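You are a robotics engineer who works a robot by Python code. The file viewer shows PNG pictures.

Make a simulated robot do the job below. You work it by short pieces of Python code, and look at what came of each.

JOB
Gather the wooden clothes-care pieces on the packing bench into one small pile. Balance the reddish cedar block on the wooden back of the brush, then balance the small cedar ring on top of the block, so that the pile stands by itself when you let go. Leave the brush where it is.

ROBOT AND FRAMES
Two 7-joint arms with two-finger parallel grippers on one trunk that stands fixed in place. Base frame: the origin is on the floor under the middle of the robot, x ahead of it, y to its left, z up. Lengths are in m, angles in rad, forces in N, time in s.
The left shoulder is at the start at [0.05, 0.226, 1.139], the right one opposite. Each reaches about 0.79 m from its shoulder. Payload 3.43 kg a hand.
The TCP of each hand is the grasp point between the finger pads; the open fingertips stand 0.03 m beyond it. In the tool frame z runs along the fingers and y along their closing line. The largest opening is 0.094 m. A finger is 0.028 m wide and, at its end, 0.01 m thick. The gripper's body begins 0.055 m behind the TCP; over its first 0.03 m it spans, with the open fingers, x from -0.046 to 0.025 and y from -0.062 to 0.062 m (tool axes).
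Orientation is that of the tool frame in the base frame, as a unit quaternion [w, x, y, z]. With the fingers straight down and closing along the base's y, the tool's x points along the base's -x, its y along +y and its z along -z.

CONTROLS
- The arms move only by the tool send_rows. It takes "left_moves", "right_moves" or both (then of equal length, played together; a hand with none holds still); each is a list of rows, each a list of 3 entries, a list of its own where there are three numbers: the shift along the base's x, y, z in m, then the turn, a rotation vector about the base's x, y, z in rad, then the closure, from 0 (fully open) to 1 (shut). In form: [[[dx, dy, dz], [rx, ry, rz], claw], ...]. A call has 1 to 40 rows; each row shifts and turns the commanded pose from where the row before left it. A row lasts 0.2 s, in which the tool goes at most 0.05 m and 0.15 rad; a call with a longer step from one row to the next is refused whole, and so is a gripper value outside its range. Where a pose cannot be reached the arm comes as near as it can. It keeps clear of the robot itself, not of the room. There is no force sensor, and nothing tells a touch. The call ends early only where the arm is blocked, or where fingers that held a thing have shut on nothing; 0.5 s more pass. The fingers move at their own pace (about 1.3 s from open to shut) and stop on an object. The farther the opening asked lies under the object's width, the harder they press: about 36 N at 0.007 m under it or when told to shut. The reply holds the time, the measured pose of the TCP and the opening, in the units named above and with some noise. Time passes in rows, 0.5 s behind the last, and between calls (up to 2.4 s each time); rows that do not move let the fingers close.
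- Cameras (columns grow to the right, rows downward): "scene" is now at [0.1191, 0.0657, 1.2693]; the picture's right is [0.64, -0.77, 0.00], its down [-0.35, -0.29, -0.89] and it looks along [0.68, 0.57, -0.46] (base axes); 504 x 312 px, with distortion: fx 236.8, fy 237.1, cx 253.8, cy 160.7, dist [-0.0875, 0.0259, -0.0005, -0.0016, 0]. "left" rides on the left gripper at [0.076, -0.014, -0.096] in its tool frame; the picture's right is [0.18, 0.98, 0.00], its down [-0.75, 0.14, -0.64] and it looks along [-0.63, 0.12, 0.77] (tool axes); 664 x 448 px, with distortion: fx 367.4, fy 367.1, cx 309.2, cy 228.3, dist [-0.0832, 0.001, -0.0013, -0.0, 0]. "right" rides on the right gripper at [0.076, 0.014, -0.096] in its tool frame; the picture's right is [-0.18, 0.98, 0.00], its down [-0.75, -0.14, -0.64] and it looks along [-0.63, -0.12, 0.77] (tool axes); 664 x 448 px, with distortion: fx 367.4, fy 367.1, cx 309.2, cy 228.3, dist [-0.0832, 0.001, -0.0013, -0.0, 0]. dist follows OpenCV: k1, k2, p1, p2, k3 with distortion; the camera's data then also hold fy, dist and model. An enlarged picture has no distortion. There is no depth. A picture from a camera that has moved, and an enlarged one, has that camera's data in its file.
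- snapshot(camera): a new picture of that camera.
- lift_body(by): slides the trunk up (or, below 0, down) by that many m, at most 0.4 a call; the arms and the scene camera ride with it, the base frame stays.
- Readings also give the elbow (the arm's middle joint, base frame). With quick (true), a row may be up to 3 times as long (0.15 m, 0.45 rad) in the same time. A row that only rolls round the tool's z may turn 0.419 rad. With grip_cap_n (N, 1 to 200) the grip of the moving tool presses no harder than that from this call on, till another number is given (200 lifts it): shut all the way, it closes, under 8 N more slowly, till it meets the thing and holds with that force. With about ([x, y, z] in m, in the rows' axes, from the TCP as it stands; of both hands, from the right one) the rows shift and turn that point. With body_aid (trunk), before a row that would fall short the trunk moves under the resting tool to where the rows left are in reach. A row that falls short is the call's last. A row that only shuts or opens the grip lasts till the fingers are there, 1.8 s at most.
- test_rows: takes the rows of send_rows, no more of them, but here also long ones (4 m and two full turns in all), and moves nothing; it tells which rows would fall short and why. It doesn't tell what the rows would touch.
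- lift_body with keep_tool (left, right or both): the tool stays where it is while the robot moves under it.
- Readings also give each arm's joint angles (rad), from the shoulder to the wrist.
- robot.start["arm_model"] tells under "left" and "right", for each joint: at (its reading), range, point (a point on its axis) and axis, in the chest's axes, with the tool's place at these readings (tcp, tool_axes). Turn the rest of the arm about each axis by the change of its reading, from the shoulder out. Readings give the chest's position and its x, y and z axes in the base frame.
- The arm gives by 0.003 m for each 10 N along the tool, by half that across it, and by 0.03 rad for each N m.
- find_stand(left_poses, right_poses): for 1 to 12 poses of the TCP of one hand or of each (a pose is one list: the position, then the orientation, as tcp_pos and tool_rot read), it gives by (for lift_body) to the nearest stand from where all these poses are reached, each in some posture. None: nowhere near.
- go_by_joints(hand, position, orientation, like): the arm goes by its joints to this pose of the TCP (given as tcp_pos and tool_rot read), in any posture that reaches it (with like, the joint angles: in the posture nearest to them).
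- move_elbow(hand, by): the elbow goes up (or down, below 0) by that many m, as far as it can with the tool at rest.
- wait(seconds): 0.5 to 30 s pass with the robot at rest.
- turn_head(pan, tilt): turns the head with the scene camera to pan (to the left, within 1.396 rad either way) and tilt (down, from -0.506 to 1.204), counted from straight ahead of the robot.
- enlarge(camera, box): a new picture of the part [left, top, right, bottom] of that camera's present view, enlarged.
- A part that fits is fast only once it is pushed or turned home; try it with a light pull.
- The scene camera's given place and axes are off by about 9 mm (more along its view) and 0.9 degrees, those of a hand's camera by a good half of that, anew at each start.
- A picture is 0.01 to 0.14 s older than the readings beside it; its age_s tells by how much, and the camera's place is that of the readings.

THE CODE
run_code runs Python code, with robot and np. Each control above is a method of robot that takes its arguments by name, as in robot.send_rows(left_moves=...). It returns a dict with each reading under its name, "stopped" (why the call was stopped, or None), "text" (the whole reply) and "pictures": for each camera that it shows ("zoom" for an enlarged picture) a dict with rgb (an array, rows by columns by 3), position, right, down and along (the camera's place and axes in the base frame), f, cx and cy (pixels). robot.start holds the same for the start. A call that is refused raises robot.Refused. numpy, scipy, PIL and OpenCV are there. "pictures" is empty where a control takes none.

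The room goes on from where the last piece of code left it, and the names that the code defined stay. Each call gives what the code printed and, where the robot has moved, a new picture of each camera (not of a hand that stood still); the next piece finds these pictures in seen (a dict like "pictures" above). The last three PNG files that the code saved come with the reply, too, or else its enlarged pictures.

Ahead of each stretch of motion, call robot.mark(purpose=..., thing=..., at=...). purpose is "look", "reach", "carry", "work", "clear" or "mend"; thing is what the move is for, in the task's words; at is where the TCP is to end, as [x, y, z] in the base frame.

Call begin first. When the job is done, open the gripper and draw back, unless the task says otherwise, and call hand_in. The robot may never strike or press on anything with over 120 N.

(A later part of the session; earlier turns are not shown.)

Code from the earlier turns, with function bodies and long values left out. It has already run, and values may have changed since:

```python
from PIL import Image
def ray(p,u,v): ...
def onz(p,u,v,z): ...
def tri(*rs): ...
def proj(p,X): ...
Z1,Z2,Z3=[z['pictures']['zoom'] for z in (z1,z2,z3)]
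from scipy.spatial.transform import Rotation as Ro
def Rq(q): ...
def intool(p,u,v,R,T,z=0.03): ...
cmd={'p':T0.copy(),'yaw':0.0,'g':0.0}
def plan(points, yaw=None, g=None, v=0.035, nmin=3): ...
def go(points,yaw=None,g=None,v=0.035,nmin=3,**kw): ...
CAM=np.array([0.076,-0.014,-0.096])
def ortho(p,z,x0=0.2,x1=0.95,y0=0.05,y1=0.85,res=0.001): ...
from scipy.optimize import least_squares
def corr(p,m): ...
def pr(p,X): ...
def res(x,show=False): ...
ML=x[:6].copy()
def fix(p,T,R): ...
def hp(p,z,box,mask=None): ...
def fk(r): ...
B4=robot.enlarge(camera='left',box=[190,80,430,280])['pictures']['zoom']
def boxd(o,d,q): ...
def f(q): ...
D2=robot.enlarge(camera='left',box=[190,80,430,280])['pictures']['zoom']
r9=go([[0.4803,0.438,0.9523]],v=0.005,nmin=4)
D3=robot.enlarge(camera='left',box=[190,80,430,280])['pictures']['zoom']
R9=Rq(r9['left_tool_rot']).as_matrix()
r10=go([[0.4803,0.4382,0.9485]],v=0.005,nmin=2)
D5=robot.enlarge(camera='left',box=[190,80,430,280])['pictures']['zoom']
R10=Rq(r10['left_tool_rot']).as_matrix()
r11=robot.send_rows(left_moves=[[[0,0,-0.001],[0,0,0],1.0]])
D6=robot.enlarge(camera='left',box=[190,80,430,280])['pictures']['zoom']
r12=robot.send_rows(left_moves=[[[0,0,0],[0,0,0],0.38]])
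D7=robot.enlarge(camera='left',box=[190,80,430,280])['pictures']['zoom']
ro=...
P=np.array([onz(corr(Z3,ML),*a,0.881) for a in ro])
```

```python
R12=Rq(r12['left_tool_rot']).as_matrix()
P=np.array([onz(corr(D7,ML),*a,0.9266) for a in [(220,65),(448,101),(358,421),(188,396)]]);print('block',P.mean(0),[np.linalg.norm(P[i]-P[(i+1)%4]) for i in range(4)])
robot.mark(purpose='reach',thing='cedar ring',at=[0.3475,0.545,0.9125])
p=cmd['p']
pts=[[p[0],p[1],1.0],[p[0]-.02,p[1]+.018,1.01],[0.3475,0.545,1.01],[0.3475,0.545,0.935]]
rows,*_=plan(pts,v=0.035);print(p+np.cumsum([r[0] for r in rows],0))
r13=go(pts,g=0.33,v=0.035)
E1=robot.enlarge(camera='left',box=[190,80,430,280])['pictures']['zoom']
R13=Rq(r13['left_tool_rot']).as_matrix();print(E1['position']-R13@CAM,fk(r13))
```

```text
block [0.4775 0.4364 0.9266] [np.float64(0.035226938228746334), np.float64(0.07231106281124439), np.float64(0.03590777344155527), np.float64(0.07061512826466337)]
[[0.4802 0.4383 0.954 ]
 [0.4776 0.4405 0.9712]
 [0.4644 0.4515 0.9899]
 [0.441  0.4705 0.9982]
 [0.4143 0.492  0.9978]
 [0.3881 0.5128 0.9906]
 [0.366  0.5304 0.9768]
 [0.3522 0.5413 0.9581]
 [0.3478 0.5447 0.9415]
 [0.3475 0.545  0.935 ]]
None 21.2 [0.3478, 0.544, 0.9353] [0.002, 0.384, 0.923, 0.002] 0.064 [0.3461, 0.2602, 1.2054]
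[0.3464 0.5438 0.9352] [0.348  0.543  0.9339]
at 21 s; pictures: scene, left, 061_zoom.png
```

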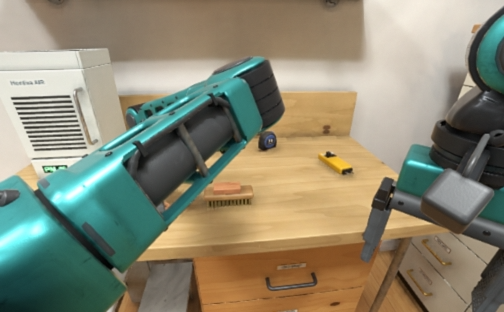

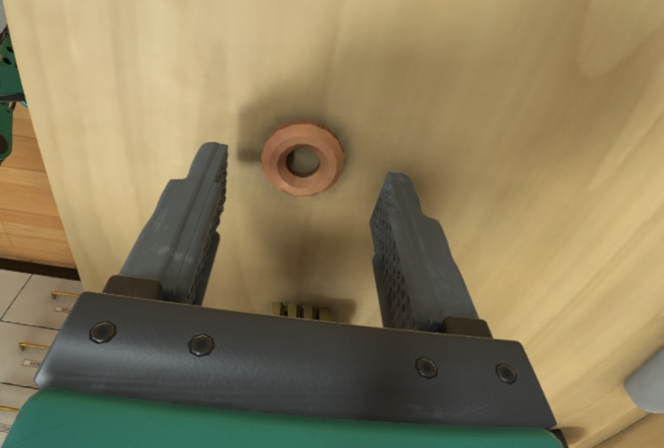

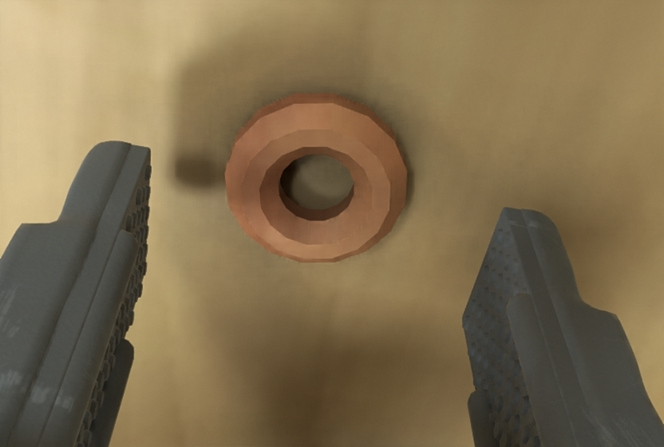

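```python
def circ(P):
    s=least_squares(lambda q:np.linalg.norm(P[:,:2]-q[:2],axis=1)-q[2],np.r_[P.mean(0)[:2],0.02]);return s.x
ro2=[(294,94),(331,93),(366,106),(392,133),(407,168),(404,204),(387,235),(357,255),(322,263),(285,258),(252,239),(231,209),(224,175),(235,140),(259,111)]
for z in (0.879,0.881,0.883):
    P=np.array([onz(corr(E1,ML),*a,z) for a in ro2]);print(z,circ(P),circ(np.array([onz(corr(Z3,ML),*a,z) for a in ro])))
print(seen['left']['position']-R13@CAM)
Z11=robot.enlarge(camera='scene',box=[195,170,265,215])['pictures']['zoom']
E2=robot.enlarge(camera='left',box=[240,110,370,210])['pictures']['zoom']
```

```text
0.879 [0.349  0.5417 0.0203] [0.3489 0.5467 0.0199]
0.881 [0.3481 0.5424 0.0201] [0.3482 0.5461 0.0198]
0.883 [0.3471 0.5431 0.0198] [0.3476 0.5456 0.0196]
[0.3464 0.5438 0.9352]
at 21 s; pictures: 063_zoom.png, 064_zoom.png
```

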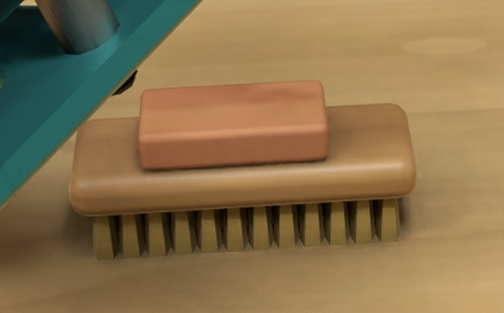

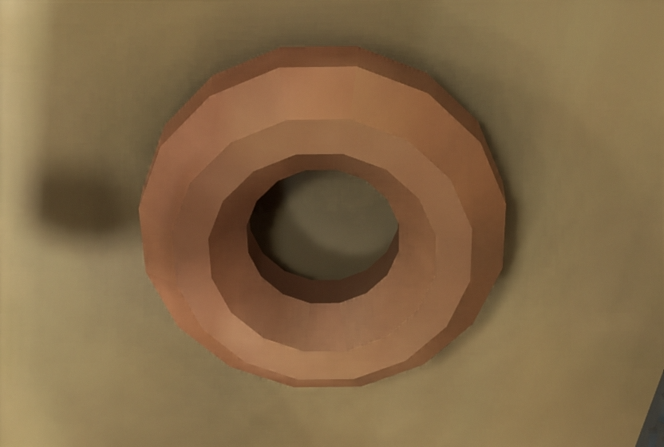

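```python
robot.mark(purpose='reach',thing='cedar ring',at=[0.349,0.5436,0.9122])
r14=go([[0.349,0.5436,0.9122]],g=0.42,v=0.012)
E3=robot.enlarge(camera='left',box=[190,80,430,280])['pictures']['zoom']
R14=Rq(r14['left_tool_rot']).as_matrix();print(E3['position']-R14@CAM,fk(r14))
if r14['left_tcp_pos'][2]<0.9135:
    r15=robot.send_rows(left_moves=[[[0,0,0],[0,0,0],1.0]]);cmd['g']=1.0
    print(r15['stopped'],r15['left_tcp_pos'],r15['left_gripper_width'],fk(r15))
    E4=robot.enlarge(camera='left',box=[190,80,430,280])['pictures']['zoom'];print(E4['position']-R14@CAM)
```

```text
None 22.2 [0.3496, 0.5418, 0.9113] [0.003, 0.379, 0.925, 0.001] 0.0548 [0.3477, 0.2589, 1.194]
[0.3476 0.543  0.9126] [0.3486 0.5415 0.9105]
None [0.3495, 0.5418, 0.9112] 0.0365 [0.3486 0.5413 0.9105]
[0.3487 0.5416 0.9122]
at 23 s; pictures: scene, left, 066_zoom.png, 068_zoom.png
```

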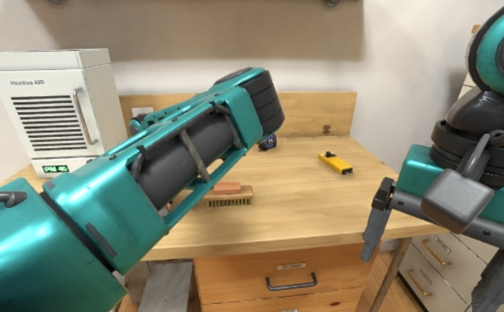

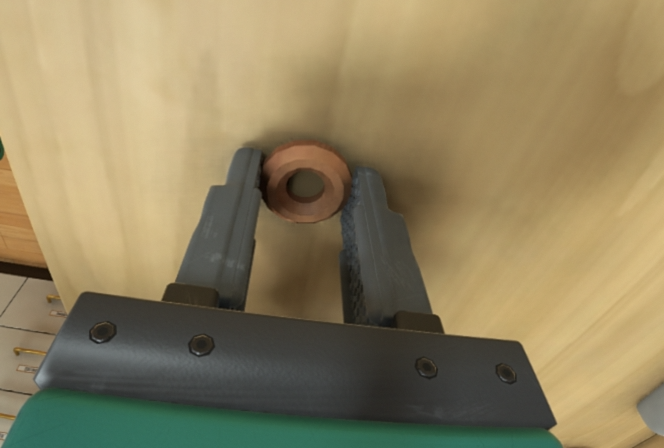

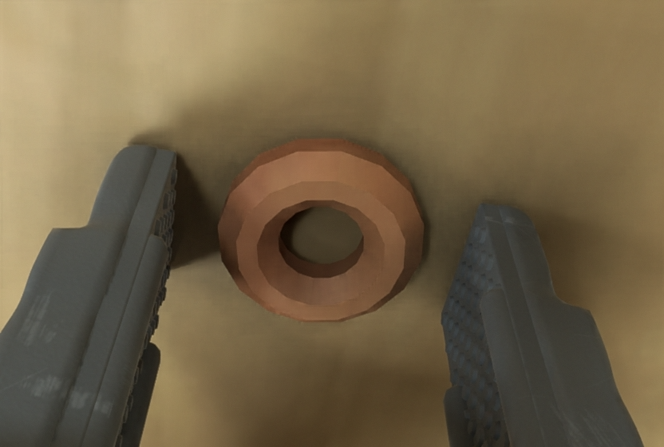

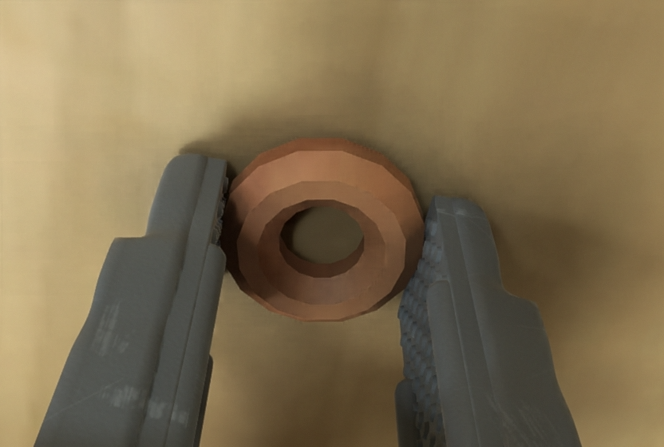

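```python
robot.mark(purpose='carry',thing='cedar ring',at=[0.479,0.4375,0.962])
p=cmd['p']
pts=[[p[0],p[1],0.98],[p[0]+.008,p[1]-.006,1.0],[0.455,0.457,0.99],[0.479,0.4375,0.973]]
r16=go(pts,v=0.024)
G1=robot.enlarge(camera='left',box=[190,60,430,280])['pictures']['zoom']
R16=Rq(r16['left_tool_rot']).as_matrix();print(G1['position']-R16@CAM,fk(r16))
```

```text
None 26.5 [0.4812, 0.4381, 0.9746] [0.001, 0.381, 0.924, 0.001] 0.0365 [0.3424, 0.1807, 1.2026]
[0.4801 0.4373 0.9733] [0.4825 0.4378 0.9738]
at 26 s; pictures: scene, left, 071_zoom.png
```

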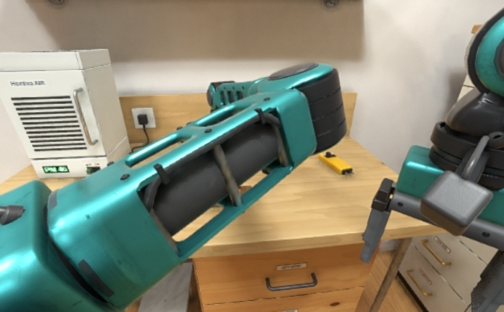

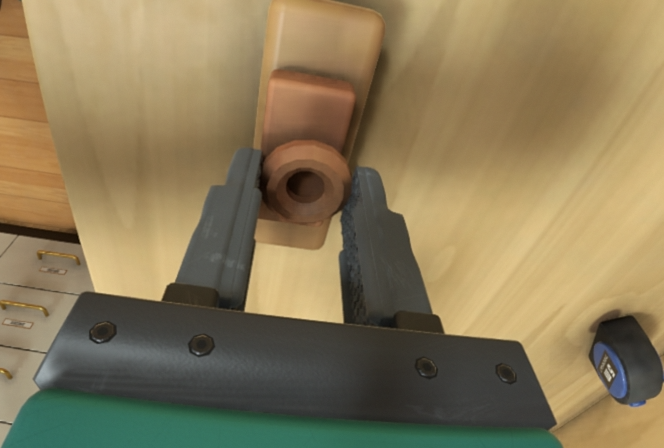

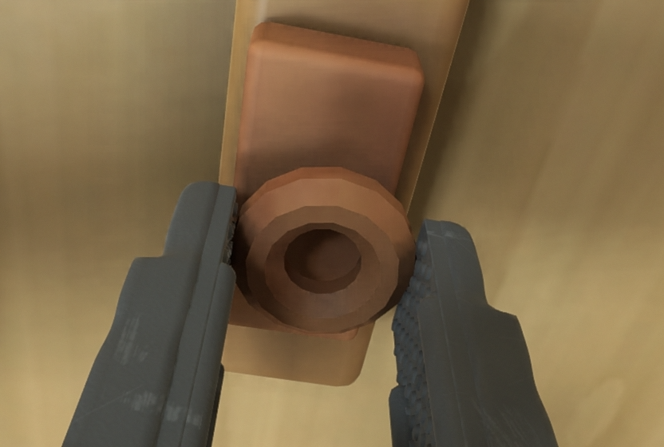

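```python
T16=G1['position']-R16@CAM
G1c=corr(G1,ML)
Rz=Ro.from_rotvec([0,0,-0.785]).as_matrix()
ro3=[(303,166),(341,167),(376,180),(402,206),(415,240),(411,276),(393,306),(361,327),(324,334),(286,327),(254,307),(236,270),(240,210),(267,182)]
rc=circ(np.array([onz(G1c,*a,T16[2]-0.0312) for a in ro3]));print('ring',rc,T16)
for z in (0.923,0.926,0.929):
    P=np.array([onz(G1c,*a,z) for a in [(248,38),(426,69),(353,341),(229,324)]])
    print(z,((P-np.r_[rc[:2],0])@Rz)[:,:2].T,(P[0]+P[2])/2-np.r_[rc[:2],0])
```

```text
ring [0.4806 0.4379 0.0202] [0.4801 0.4373 0.9733]
0.923 [[-0.035  -0.0356  0.037   0.0372]
 [-0.0213  0.0145  0.0146 -0.0181]] [-0.0017 -0.003   0.923 ]
0.926 [[-0.036  -0.0365  0.0345  0.0348]
 [-0.0212  0.014   0.0141 -0.018 ]] [-0.003 -0.002  0.926]
0.929 [[-0.037  -0.0375  0.0321  0.0323]
 [-0.021   0.0134  0.0135 -0.0179]] [-0.0044 -0.0009  0.929 ]
at 26 s; pictures: none, as the robot has not moved
```

```python
robot.mark(purpose='carry',thing='cedar ring',at=[0.477,0.4357,0.9625])
r17=go([[0.477,0.4357,0.970],[0.477,0.4357,0.9625]],v=0.005,nmin=5)
G2=robot.enlarge(camera='left',box=[190,60,430,280])['pictures']['zoom']
R17=Rq(r17['left_tool_rot']).as_matrix();print(G2['position']-R17@CAM,fk(r17))
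G3=robot.enlarge(camera='left',box=[240,120,370,235])['pictures']['zoom']
```

```text
None 27.6 [0.4766, 0.4344, 0.9645] [0.002, 0.381, 0.924, 0.003] 0.0365 [0.3438, 0.1771, 1.205]
[0.4763 0.4344 0.9665] [0.4777 0.4341 0.9651]
at 28 s; pictures: scene, left, 074_zoom.png, 075_zoom.png
```

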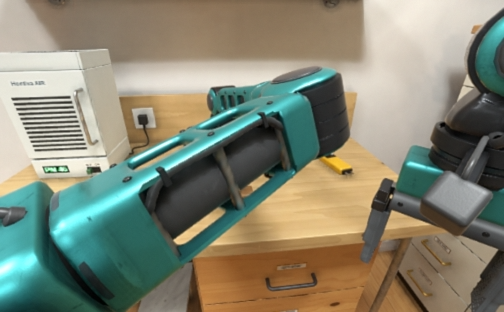

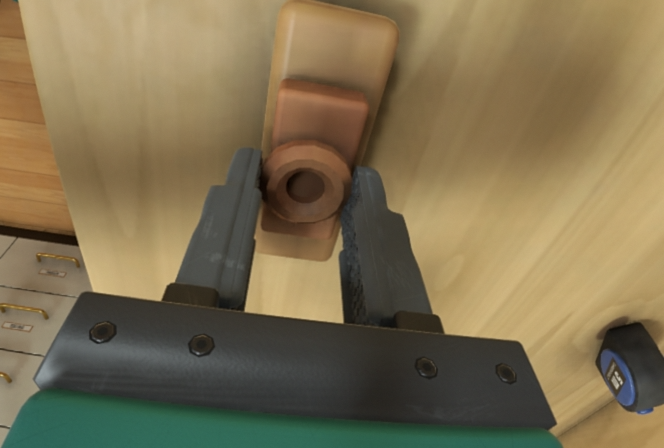

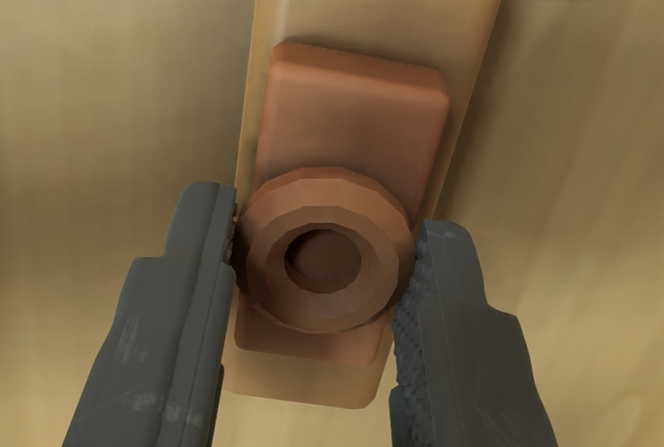

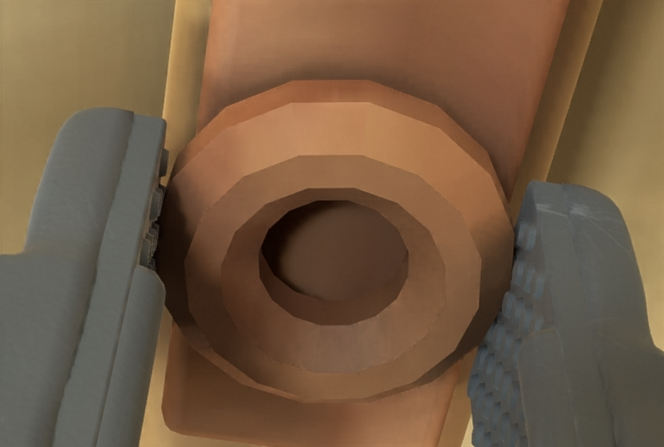

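```python
def tooly(p,R):
    q=corr(p,ML);T=p['position']-R@CAM
    q=dict(q);q['position']=Rz.T@(q['position']-T)
    for k in ('right','down','along'): q[k]=Rz.T@q[k]
    return q
bx=(-0.05,0.05,-0.03,0.03)
ims=[ortho(tooly(D6,R10),-0.0224,*bx,res=0.000125),ortho(tooly(G2,R17),-0.0352,*bx,res=0.000125),ortho(tooly(E4,R14),-0.0352,*bx,res=0.000125)]
for im in ims: im[::80,::4]=255;im[::4,::80]=255
Image.fromarray(np.hstack(ims)).save('o.png')
for nm,q,z,pts in (('held',tooly(D6,R10),-0.0224,[(244,85),(462,122),(300,399),(355,47)]),('now',tooly(G2,R17),-0.0352,[(265,85),(447,118),(305,359),(360,54)])):
    P=np.array([onz(q,*a,z) for a in pts[:3]]+[onz(q,*pts[3],z-0.013)]);print(nm,P[1,1]-P[0,1],P[2,0]-P[3,0],(P[1,1]+P[0,1])/2,(P[2,0]+P[3,0])/2)
```

```text
held 0.03489136806716066 0.07004666594103609 0.0002946561226092742 -7.263992771452954e-05
now 0.03454884016972837 0.06908527642205134 0.0014072307400012623 -0.0021255696214204055
at 28 s; pictures: o.png
```

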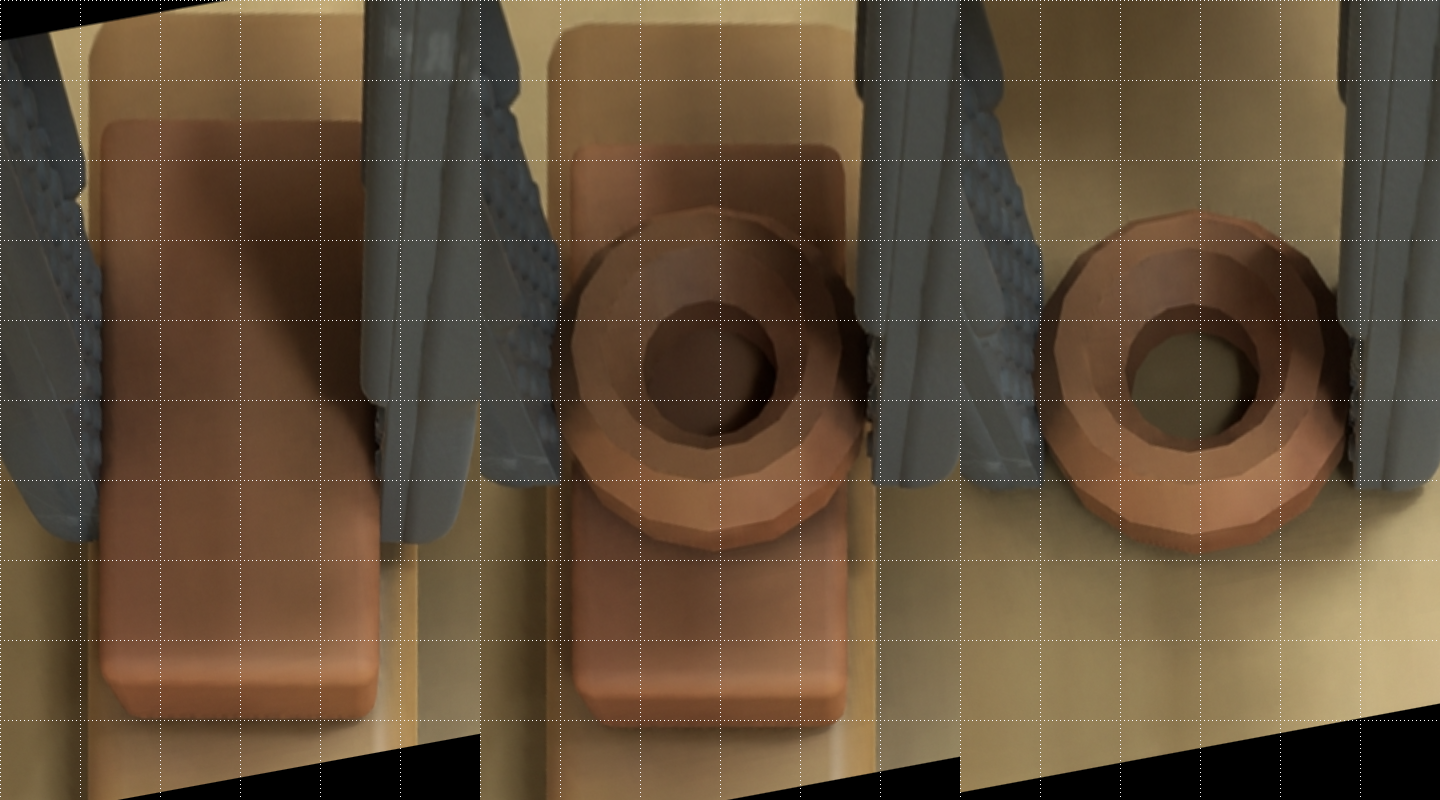

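```python
robot.mark(purpose='carry',thing='cedar ring',at=[0.477,0.4357,0.961])
r18=robot.send_rows(left_moves=[[[0,0,-0.0015],[0,0,0],1.0]]);cmd['p']=cmd['p']+[0,0,-0.0015]
print(r18['left_tcp_pos'],fk(r18))
robot.mark(purpose='clear',thing='cedar ring',at=[0.477,0.4357,0.961])
r19=robot.send_rows(left_moves=[[[0,0,0],[0,0,0],0.35]]);cmd['g']=0.35
print(r19['stopped'],r19['left_tcp_pos'],r19['left_gripper_width'],fk(r19))
G4=robot.enlarge(camera='left',box=[190,60,430,280])['pictures']['zoom']
print(robot.test_rows(left_moves=[[[0,0,0.06],[0,0,0],0.3],[[-0.13,0.11,0.05],[0,0,0],0]])['text'])
```

```text
[0.4766, 0.4344, 0.9645] [0.4773 0.4348 0.9655]
None [0.4771, 0.4356, 0.9614] 0.0606 [0.4766 0.4348 0.9611]
every row is in reach
at 29 s; pictures: scene, left, 079_zoom.png
```

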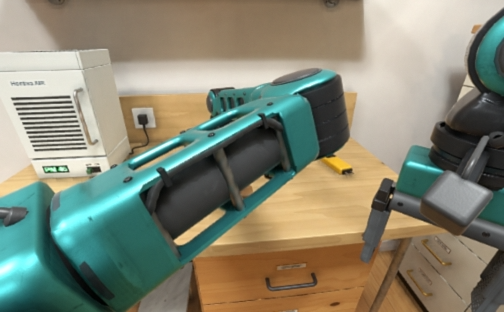

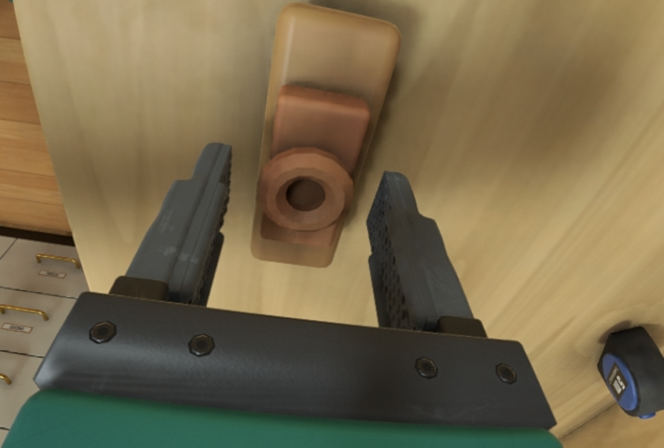

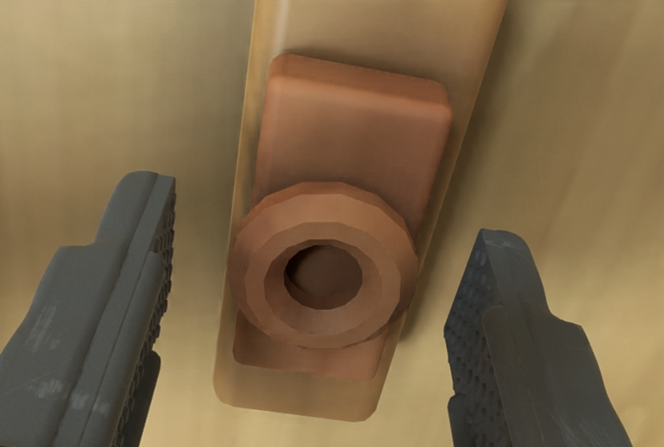

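```python
end=[0.385,0.515,1.075]
robot.mark(purpose='clear',thing='the pile',at=end)
p=cmd['p']
r20=go([[p[0],p[1],1.03],[p[0]-.01,p[1]+.008,1.06],end],g=0.0,v=0.035)
H1=robot.enlarge(camera='scene',box=[195,165,265,215])['pictures']['zoom']
V=robot.snapshot(camera='left')['pictures']['left']
u,v=proj(corr(V,ML),np.array([0.478,0.436,0.92]))[0]
H2=robot.enlarge(camera='left',box=[int(u-100),int(v-80),int(u+100),int(v+70)])['pictures']['zoom']
```

```text
None 30.8 [0.3846, 0.5138, 1.0756] [0.002, 0.381, 0.925, 0.001] 0.0941 [0.3239, 0.2251, 1.2697]
at 31 s; pictures: scene, left, 083_zoom.png, 085_zoom.png
```

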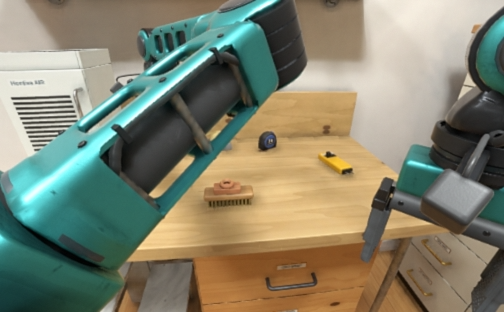

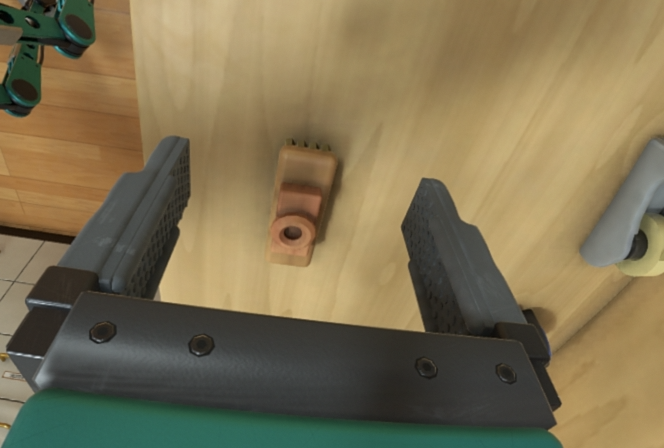

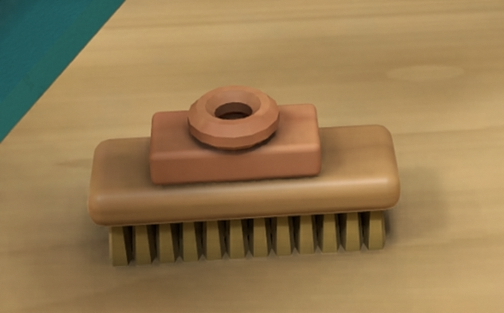

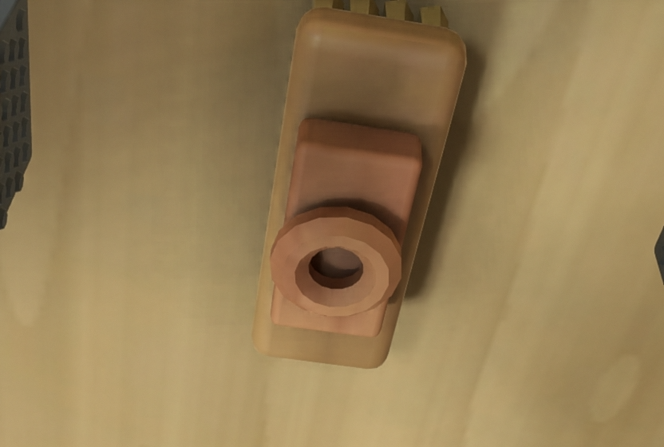

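Request:
hand_in()

```text
Handed in.
```

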